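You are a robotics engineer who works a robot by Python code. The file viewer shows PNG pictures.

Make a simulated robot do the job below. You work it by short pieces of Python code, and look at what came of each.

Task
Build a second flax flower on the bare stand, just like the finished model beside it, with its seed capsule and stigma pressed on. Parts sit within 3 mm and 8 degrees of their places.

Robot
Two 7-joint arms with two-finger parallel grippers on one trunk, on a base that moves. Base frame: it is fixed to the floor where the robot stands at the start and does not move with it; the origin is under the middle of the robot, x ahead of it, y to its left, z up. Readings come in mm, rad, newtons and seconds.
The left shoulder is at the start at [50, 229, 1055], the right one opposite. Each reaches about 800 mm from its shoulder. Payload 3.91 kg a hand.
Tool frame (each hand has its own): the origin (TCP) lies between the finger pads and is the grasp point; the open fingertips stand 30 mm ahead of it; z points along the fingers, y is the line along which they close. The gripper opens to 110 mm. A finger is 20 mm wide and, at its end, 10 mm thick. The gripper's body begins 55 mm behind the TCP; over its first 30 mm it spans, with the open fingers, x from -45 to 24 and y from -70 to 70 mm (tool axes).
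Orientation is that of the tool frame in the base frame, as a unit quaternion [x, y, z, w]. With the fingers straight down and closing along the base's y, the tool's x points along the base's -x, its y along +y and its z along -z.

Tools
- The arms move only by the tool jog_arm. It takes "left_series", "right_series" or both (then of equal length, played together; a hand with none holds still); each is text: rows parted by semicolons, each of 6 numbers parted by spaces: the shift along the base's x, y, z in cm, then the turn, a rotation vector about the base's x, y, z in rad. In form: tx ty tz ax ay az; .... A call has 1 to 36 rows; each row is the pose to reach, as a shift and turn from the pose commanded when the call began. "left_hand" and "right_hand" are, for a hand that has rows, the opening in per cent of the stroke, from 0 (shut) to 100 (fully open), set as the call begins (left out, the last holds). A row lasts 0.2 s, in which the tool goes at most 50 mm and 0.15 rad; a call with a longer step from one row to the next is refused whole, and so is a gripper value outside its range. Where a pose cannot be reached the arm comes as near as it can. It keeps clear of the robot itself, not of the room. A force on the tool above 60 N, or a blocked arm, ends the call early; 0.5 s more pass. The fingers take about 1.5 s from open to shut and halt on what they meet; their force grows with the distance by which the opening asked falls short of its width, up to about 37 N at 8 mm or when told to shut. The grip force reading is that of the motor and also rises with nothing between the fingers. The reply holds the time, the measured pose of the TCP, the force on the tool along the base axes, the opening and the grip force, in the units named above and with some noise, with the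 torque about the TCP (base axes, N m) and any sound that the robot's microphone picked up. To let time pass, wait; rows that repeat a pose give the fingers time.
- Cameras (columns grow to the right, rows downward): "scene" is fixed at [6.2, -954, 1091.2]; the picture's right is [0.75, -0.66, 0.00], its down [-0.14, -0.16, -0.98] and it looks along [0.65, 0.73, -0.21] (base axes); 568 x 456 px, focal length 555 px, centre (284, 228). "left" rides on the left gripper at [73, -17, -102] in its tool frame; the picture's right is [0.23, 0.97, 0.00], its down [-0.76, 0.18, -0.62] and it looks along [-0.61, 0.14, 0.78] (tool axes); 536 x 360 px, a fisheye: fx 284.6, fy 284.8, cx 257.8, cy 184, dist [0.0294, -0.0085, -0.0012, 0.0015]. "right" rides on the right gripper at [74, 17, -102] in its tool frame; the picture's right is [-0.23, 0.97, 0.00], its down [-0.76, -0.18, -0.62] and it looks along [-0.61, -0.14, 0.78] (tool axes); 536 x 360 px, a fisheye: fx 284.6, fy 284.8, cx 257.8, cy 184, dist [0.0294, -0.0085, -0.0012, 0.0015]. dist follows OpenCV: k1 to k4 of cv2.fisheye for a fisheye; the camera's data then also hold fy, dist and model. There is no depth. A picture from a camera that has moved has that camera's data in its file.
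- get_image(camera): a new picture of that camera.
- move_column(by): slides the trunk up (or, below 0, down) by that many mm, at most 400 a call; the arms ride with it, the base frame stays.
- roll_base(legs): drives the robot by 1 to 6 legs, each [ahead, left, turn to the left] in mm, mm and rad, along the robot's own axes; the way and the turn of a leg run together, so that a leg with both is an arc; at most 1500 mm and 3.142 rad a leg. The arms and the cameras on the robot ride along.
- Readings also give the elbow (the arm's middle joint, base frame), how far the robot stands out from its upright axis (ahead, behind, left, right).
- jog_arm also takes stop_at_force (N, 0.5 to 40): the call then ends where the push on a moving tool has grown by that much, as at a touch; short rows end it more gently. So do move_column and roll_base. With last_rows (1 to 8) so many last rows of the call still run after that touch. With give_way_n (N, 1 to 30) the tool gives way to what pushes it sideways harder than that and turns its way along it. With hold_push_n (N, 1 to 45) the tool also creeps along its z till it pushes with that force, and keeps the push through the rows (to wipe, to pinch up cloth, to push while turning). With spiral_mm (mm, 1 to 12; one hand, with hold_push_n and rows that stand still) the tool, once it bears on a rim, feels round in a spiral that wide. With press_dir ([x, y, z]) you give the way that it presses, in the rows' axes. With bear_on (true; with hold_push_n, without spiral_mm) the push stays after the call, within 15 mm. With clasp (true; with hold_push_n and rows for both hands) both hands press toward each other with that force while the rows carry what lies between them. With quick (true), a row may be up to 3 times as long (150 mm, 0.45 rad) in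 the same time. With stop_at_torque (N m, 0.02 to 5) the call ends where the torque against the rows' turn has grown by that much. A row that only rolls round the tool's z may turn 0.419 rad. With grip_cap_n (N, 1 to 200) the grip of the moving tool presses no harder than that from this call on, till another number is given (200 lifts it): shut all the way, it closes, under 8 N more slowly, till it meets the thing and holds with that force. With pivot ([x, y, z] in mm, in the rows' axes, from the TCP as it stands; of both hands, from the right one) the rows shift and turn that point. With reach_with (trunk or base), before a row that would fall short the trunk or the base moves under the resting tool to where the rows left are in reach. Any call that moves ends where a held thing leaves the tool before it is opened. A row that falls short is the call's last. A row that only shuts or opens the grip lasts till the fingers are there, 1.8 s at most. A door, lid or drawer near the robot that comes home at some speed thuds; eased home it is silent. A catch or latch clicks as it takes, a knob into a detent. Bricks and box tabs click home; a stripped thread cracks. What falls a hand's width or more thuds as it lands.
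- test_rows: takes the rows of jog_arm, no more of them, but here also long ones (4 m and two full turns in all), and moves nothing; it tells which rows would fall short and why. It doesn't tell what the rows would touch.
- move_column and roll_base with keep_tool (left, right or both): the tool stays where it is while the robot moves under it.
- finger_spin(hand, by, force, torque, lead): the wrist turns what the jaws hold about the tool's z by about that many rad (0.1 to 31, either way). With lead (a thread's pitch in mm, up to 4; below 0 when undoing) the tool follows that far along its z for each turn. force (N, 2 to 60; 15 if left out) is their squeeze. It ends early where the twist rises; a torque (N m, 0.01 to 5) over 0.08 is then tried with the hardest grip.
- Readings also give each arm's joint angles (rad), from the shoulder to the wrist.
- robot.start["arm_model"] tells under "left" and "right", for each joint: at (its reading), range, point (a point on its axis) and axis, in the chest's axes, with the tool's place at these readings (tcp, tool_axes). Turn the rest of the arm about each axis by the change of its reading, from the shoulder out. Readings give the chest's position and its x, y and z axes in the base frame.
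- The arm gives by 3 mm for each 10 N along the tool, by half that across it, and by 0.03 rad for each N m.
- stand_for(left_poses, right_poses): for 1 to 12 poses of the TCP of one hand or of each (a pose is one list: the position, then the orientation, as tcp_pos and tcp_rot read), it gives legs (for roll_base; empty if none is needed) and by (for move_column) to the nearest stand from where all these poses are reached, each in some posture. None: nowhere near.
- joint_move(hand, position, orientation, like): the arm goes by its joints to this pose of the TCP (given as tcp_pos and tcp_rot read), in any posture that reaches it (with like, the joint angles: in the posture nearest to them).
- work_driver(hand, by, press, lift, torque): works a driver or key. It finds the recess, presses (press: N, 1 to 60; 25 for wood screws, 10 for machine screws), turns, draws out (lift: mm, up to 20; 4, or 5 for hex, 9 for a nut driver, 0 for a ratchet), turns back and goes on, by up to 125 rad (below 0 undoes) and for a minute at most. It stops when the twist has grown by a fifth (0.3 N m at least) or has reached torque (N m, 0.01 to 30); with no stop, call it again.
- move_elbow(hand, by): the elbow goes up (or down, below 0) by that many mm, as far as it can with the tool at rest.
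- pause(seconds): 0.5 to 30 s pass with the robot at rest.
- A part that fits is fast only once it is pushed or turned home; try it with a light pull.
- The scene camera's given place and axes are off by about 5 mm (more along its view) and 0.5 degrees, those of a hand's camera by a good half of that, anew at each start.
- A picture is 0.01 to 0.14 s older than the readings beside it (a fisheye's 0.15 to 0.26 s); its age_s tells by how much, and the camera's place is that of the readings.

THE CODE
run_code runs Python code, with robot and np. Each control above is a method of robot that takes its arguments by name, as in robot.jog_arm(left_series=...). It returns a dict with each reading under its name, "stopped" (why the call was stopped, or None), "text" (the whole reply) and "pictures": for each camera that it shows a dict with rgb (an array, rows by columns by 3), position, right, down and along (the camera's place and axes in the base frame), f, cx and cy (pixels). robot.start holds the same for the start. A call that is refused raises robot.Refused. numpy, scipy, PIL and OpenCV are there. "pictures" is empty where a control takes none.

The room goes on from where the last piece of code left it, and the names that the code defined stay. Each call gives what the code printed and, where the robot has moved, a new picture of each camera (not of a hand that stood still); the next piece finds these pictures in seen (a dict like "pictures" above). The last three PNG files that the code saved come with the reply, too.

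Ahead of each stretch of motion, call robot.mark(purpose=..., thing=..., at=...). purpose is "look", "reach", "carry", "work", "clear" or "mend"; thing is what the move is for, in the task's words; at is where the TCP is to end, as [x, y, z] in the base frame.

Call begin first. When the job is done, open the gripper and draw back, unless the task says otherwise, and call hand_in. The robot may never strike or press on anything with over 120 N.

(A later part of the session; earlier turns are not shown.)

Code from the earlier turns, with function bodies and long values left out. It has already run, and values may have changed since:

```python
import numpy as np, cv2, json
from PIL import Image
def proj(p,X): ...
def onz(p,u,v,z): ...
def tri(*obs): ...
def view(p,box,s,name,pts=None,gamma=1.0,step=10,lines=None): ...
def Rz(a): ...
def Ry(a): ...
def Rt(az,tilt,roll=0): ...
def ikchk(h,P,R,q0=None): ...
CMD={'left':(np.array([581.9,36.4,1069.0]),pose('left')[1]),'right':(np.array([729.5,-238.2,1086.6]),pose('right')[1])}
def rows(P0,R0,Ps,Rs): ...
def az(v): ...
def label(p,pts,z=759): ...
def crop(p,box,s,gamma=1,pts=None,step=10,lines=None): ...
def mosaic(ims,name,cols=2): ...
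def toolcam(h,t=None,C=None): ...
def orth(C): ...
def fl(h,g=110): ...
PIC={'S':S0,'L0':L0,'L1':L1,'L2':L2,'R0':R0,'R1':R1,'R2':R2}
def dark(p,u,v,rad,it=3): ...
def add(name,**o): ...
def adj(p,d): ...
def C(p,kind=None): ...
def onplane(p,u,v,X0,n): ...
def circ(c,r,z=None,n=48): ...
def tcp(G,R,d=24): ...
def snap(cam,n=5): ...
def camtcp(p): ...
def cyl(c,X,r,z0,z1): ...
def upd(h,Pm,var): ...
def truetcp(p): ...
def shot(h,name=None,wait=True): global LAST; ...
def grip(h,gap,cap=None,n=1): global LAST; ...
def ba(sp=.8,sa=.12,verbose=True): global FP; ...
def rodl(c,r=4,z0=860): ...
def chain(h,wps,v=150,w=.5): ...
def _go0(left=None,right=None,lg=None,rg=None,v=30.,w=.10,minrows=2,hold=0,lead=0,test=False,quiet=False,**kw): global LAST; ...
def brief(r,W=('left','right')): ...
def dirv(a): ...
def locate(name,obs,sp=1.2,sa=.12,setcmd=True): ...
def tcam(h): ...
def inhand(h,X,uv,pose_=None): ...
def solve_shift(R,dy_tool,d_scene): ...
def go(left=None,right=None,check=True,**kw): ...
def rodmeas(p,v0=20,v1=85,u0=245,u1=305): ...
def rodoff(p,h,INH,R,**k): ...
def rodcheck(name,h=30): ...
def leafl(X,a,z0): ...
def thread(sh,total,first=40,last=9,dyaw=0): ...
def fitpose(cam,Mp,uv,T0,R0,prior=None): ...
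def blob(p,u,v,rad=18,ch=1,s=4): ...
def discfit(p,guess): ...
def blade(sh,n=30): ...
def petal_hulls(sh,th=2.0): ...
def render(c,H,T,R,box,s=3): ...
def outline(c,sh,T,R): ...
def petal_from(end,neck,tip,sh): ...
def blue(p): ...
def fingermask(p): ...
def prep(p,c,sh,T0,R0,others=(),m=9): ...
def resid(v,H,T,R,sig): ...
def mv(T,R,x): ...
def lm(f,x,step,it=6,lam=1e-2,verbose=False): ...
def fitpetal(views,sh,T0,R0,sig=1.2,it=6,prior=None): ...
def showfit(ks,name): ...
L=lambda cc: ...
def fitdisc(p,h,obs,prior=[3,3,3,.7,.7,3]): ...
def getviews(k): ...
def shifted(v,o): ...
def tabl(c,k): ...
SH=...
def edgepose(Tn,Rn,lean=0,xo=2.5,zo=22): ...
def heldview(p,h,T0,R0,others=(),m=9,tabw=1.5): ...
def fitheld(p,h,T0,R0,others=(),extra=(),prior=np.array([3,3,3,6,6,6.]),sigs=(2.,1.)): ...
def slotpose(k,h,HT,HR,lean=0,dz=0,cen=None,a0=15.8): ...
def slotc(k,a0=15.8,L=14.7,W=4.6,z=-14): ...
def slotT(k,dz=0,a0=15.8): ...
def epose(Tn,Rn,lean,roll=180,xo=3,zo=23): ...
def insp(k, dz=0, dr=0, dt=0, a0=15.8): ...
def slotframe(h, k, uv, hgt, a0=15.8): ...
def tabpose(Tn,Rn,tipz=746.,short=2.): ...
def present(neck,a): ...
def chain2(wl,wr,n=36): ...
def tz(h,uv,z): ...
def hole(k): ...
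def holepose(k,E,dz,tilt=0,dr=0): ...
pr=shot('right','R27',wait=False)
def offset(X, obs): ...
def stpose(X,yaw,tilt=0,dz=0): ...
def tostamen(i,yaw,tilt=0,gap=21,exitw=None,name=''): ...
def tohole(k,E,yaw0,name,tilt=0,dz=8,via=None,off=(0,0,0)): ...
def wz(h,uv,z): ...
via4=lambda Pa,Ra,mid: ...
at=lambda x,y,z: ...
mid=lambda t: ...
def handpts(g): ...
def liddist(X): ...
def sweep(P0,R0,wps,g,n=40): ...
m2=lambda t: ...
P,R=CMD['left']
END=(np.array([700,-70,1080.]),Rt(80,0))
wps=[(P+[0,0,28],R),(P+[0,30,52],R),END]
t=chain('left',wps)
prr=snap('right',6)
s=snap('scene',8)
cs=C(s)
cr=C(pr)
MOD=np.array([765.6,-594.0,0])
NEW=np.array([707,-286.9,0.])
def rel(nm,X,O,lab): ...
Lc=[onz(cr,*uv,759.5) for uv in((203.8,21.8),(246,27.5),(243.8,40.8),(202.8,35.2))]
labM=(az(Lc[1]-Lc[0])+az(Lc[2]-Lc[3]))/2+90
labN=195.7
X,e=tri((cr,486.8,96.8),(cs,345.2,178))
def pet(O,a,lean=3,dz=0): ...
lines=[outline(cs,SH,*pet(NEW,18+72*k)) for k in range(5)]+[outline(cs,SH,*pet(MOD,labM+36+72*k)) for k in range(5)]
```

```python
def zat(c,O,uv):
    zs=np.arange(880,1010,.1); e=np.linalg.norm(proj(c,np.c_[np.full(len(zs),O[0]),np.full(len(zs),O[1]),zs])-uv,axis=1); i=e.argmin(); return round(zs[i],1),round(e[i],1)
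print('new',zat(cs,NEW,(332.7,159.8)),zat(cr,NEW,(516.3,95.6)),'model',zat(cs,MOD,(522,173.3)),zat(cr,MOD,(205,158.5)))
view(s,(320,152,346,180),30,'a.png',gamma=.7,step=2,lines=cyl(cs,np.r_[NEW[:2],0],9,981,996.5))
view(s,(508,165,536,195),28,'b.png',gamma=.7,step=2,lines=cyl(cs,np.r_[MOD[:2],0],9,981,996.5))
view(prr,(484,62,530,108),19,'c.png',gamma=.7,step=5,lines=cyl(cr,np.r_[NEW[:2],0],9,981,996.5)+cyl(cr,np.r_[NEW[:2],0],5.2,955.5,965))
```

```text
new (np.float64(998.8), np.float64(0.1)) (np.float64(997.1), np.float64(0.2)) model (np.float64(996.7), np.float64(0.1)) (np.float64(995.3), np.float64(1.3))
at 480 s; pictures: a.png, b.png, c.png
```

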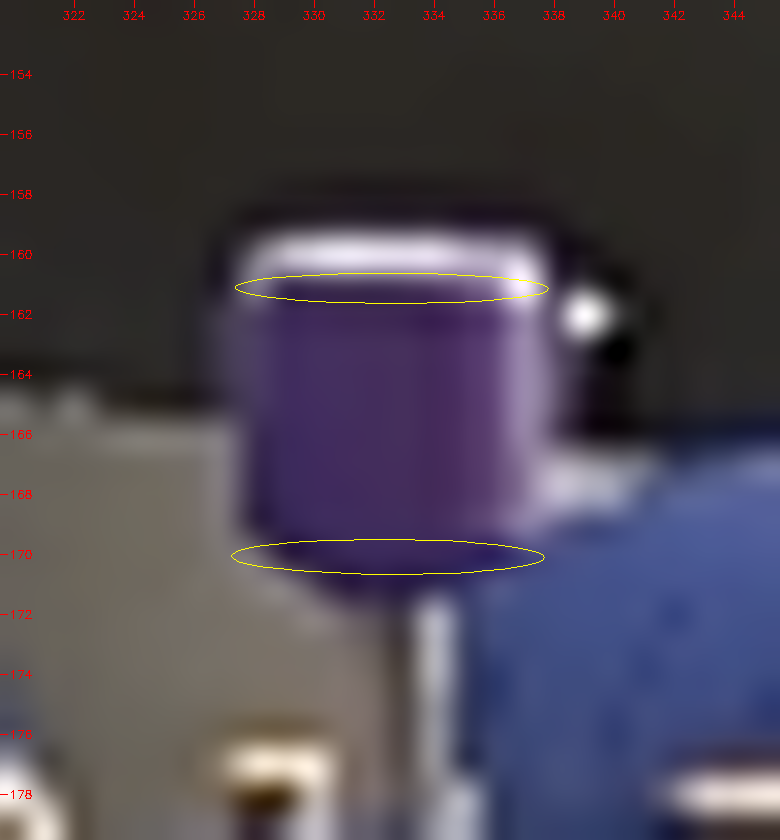

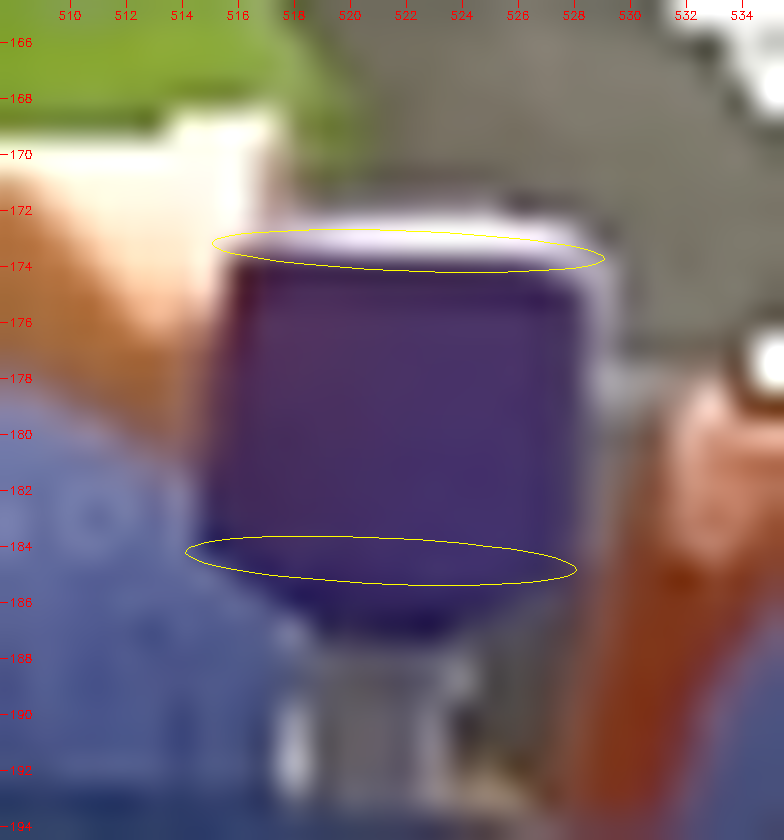

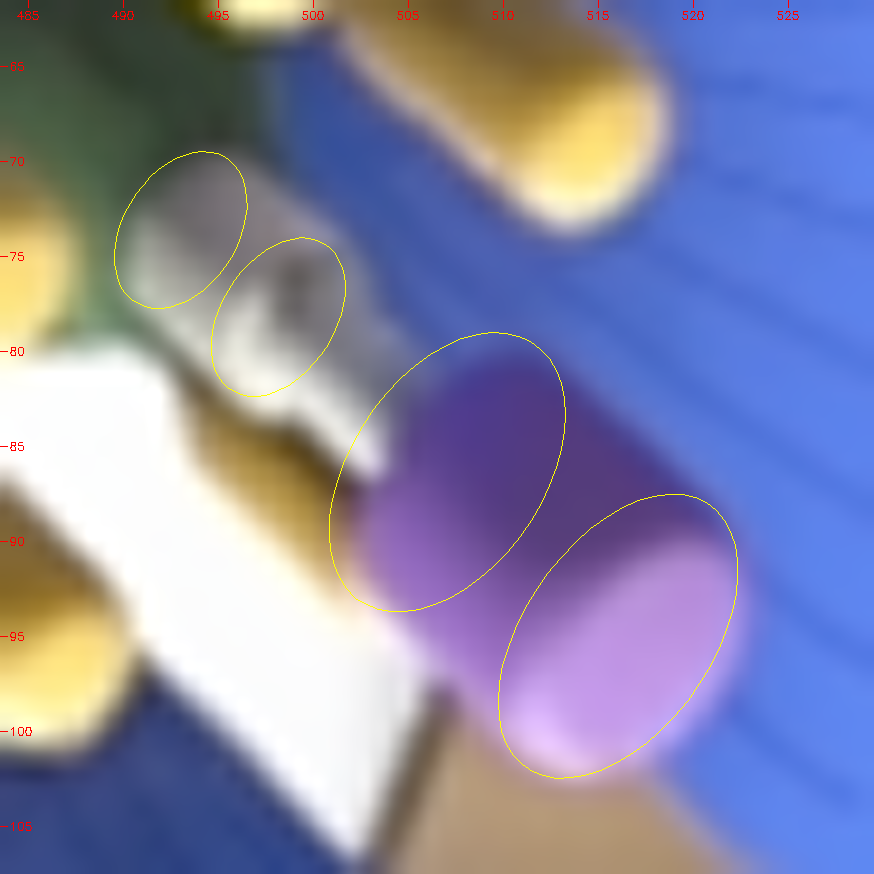

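```python
from PIL import Image
for c in ("scene","left","right"):
    r = robot.get_image(camera=c)
    p = r["pictures"][c]
    im = Image.fromarray(np.asarray(p["rgb"]).astype("uint8"))
    im = im.resize((im.width*2, im.height*2), Image.LANCZOS)
    im.save(f"/tmp/final_{c}.png")
print(r["text"])
```

```text
taken
at 480 s; pictures: final_scene.png, final_left.png, final_right.png
```

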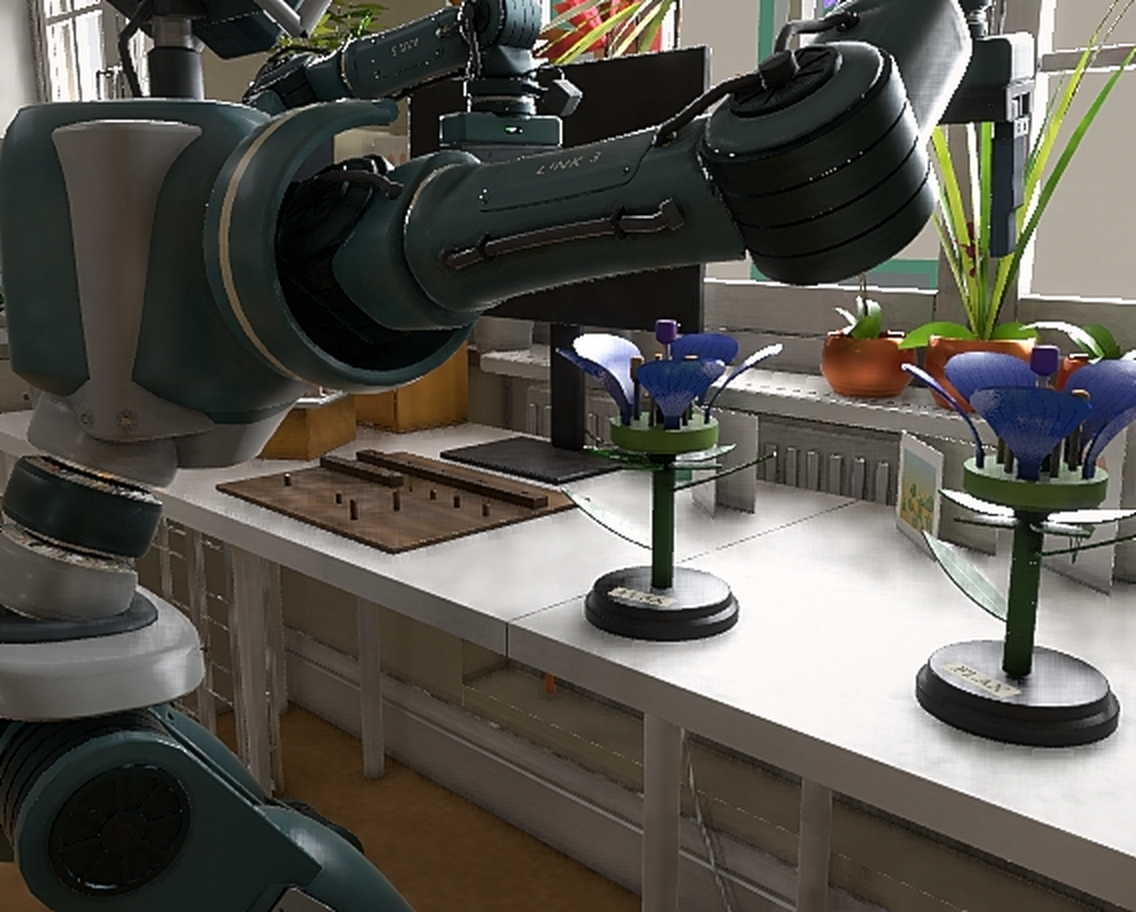

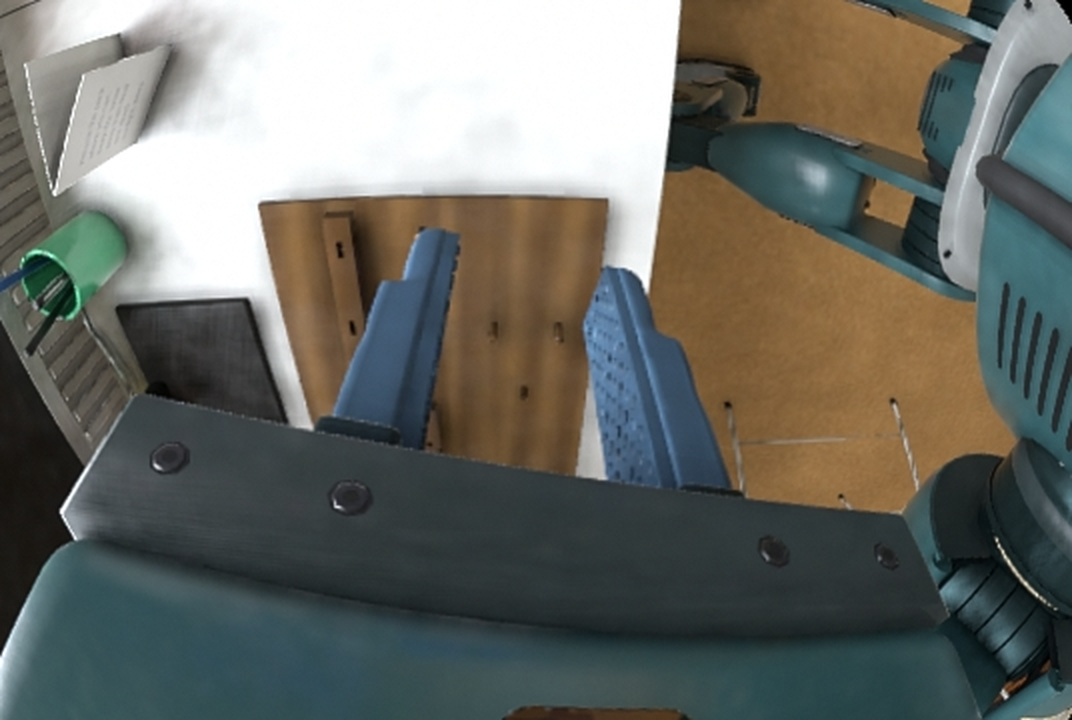

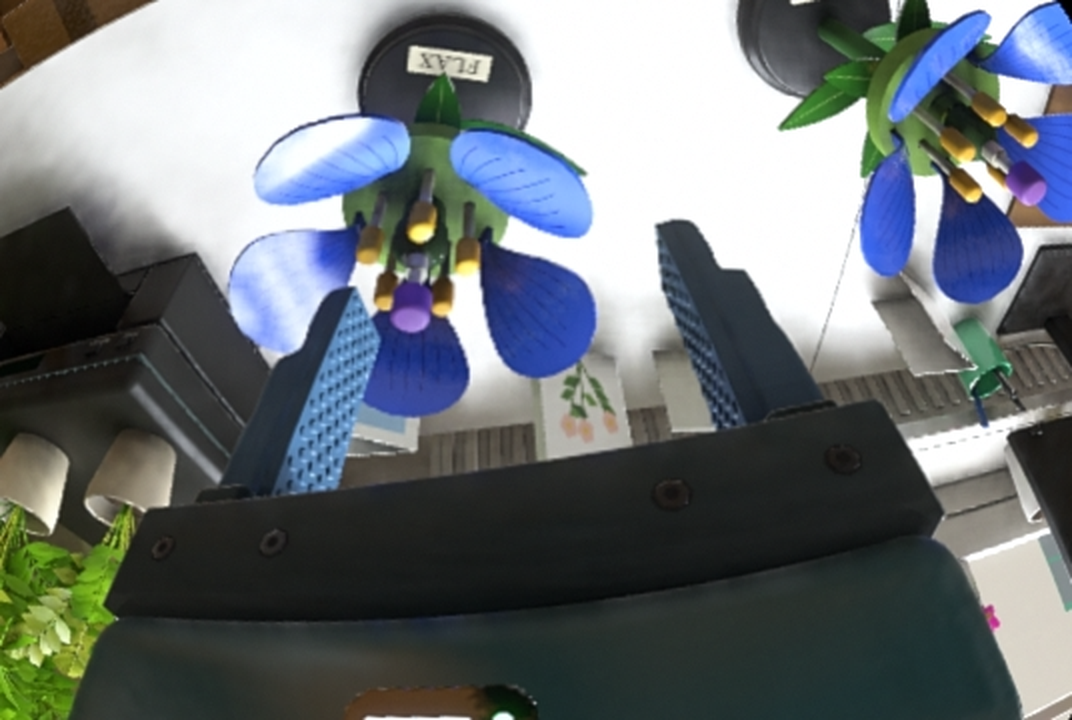

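Request:
hand_in()

```text
Handed in.
```

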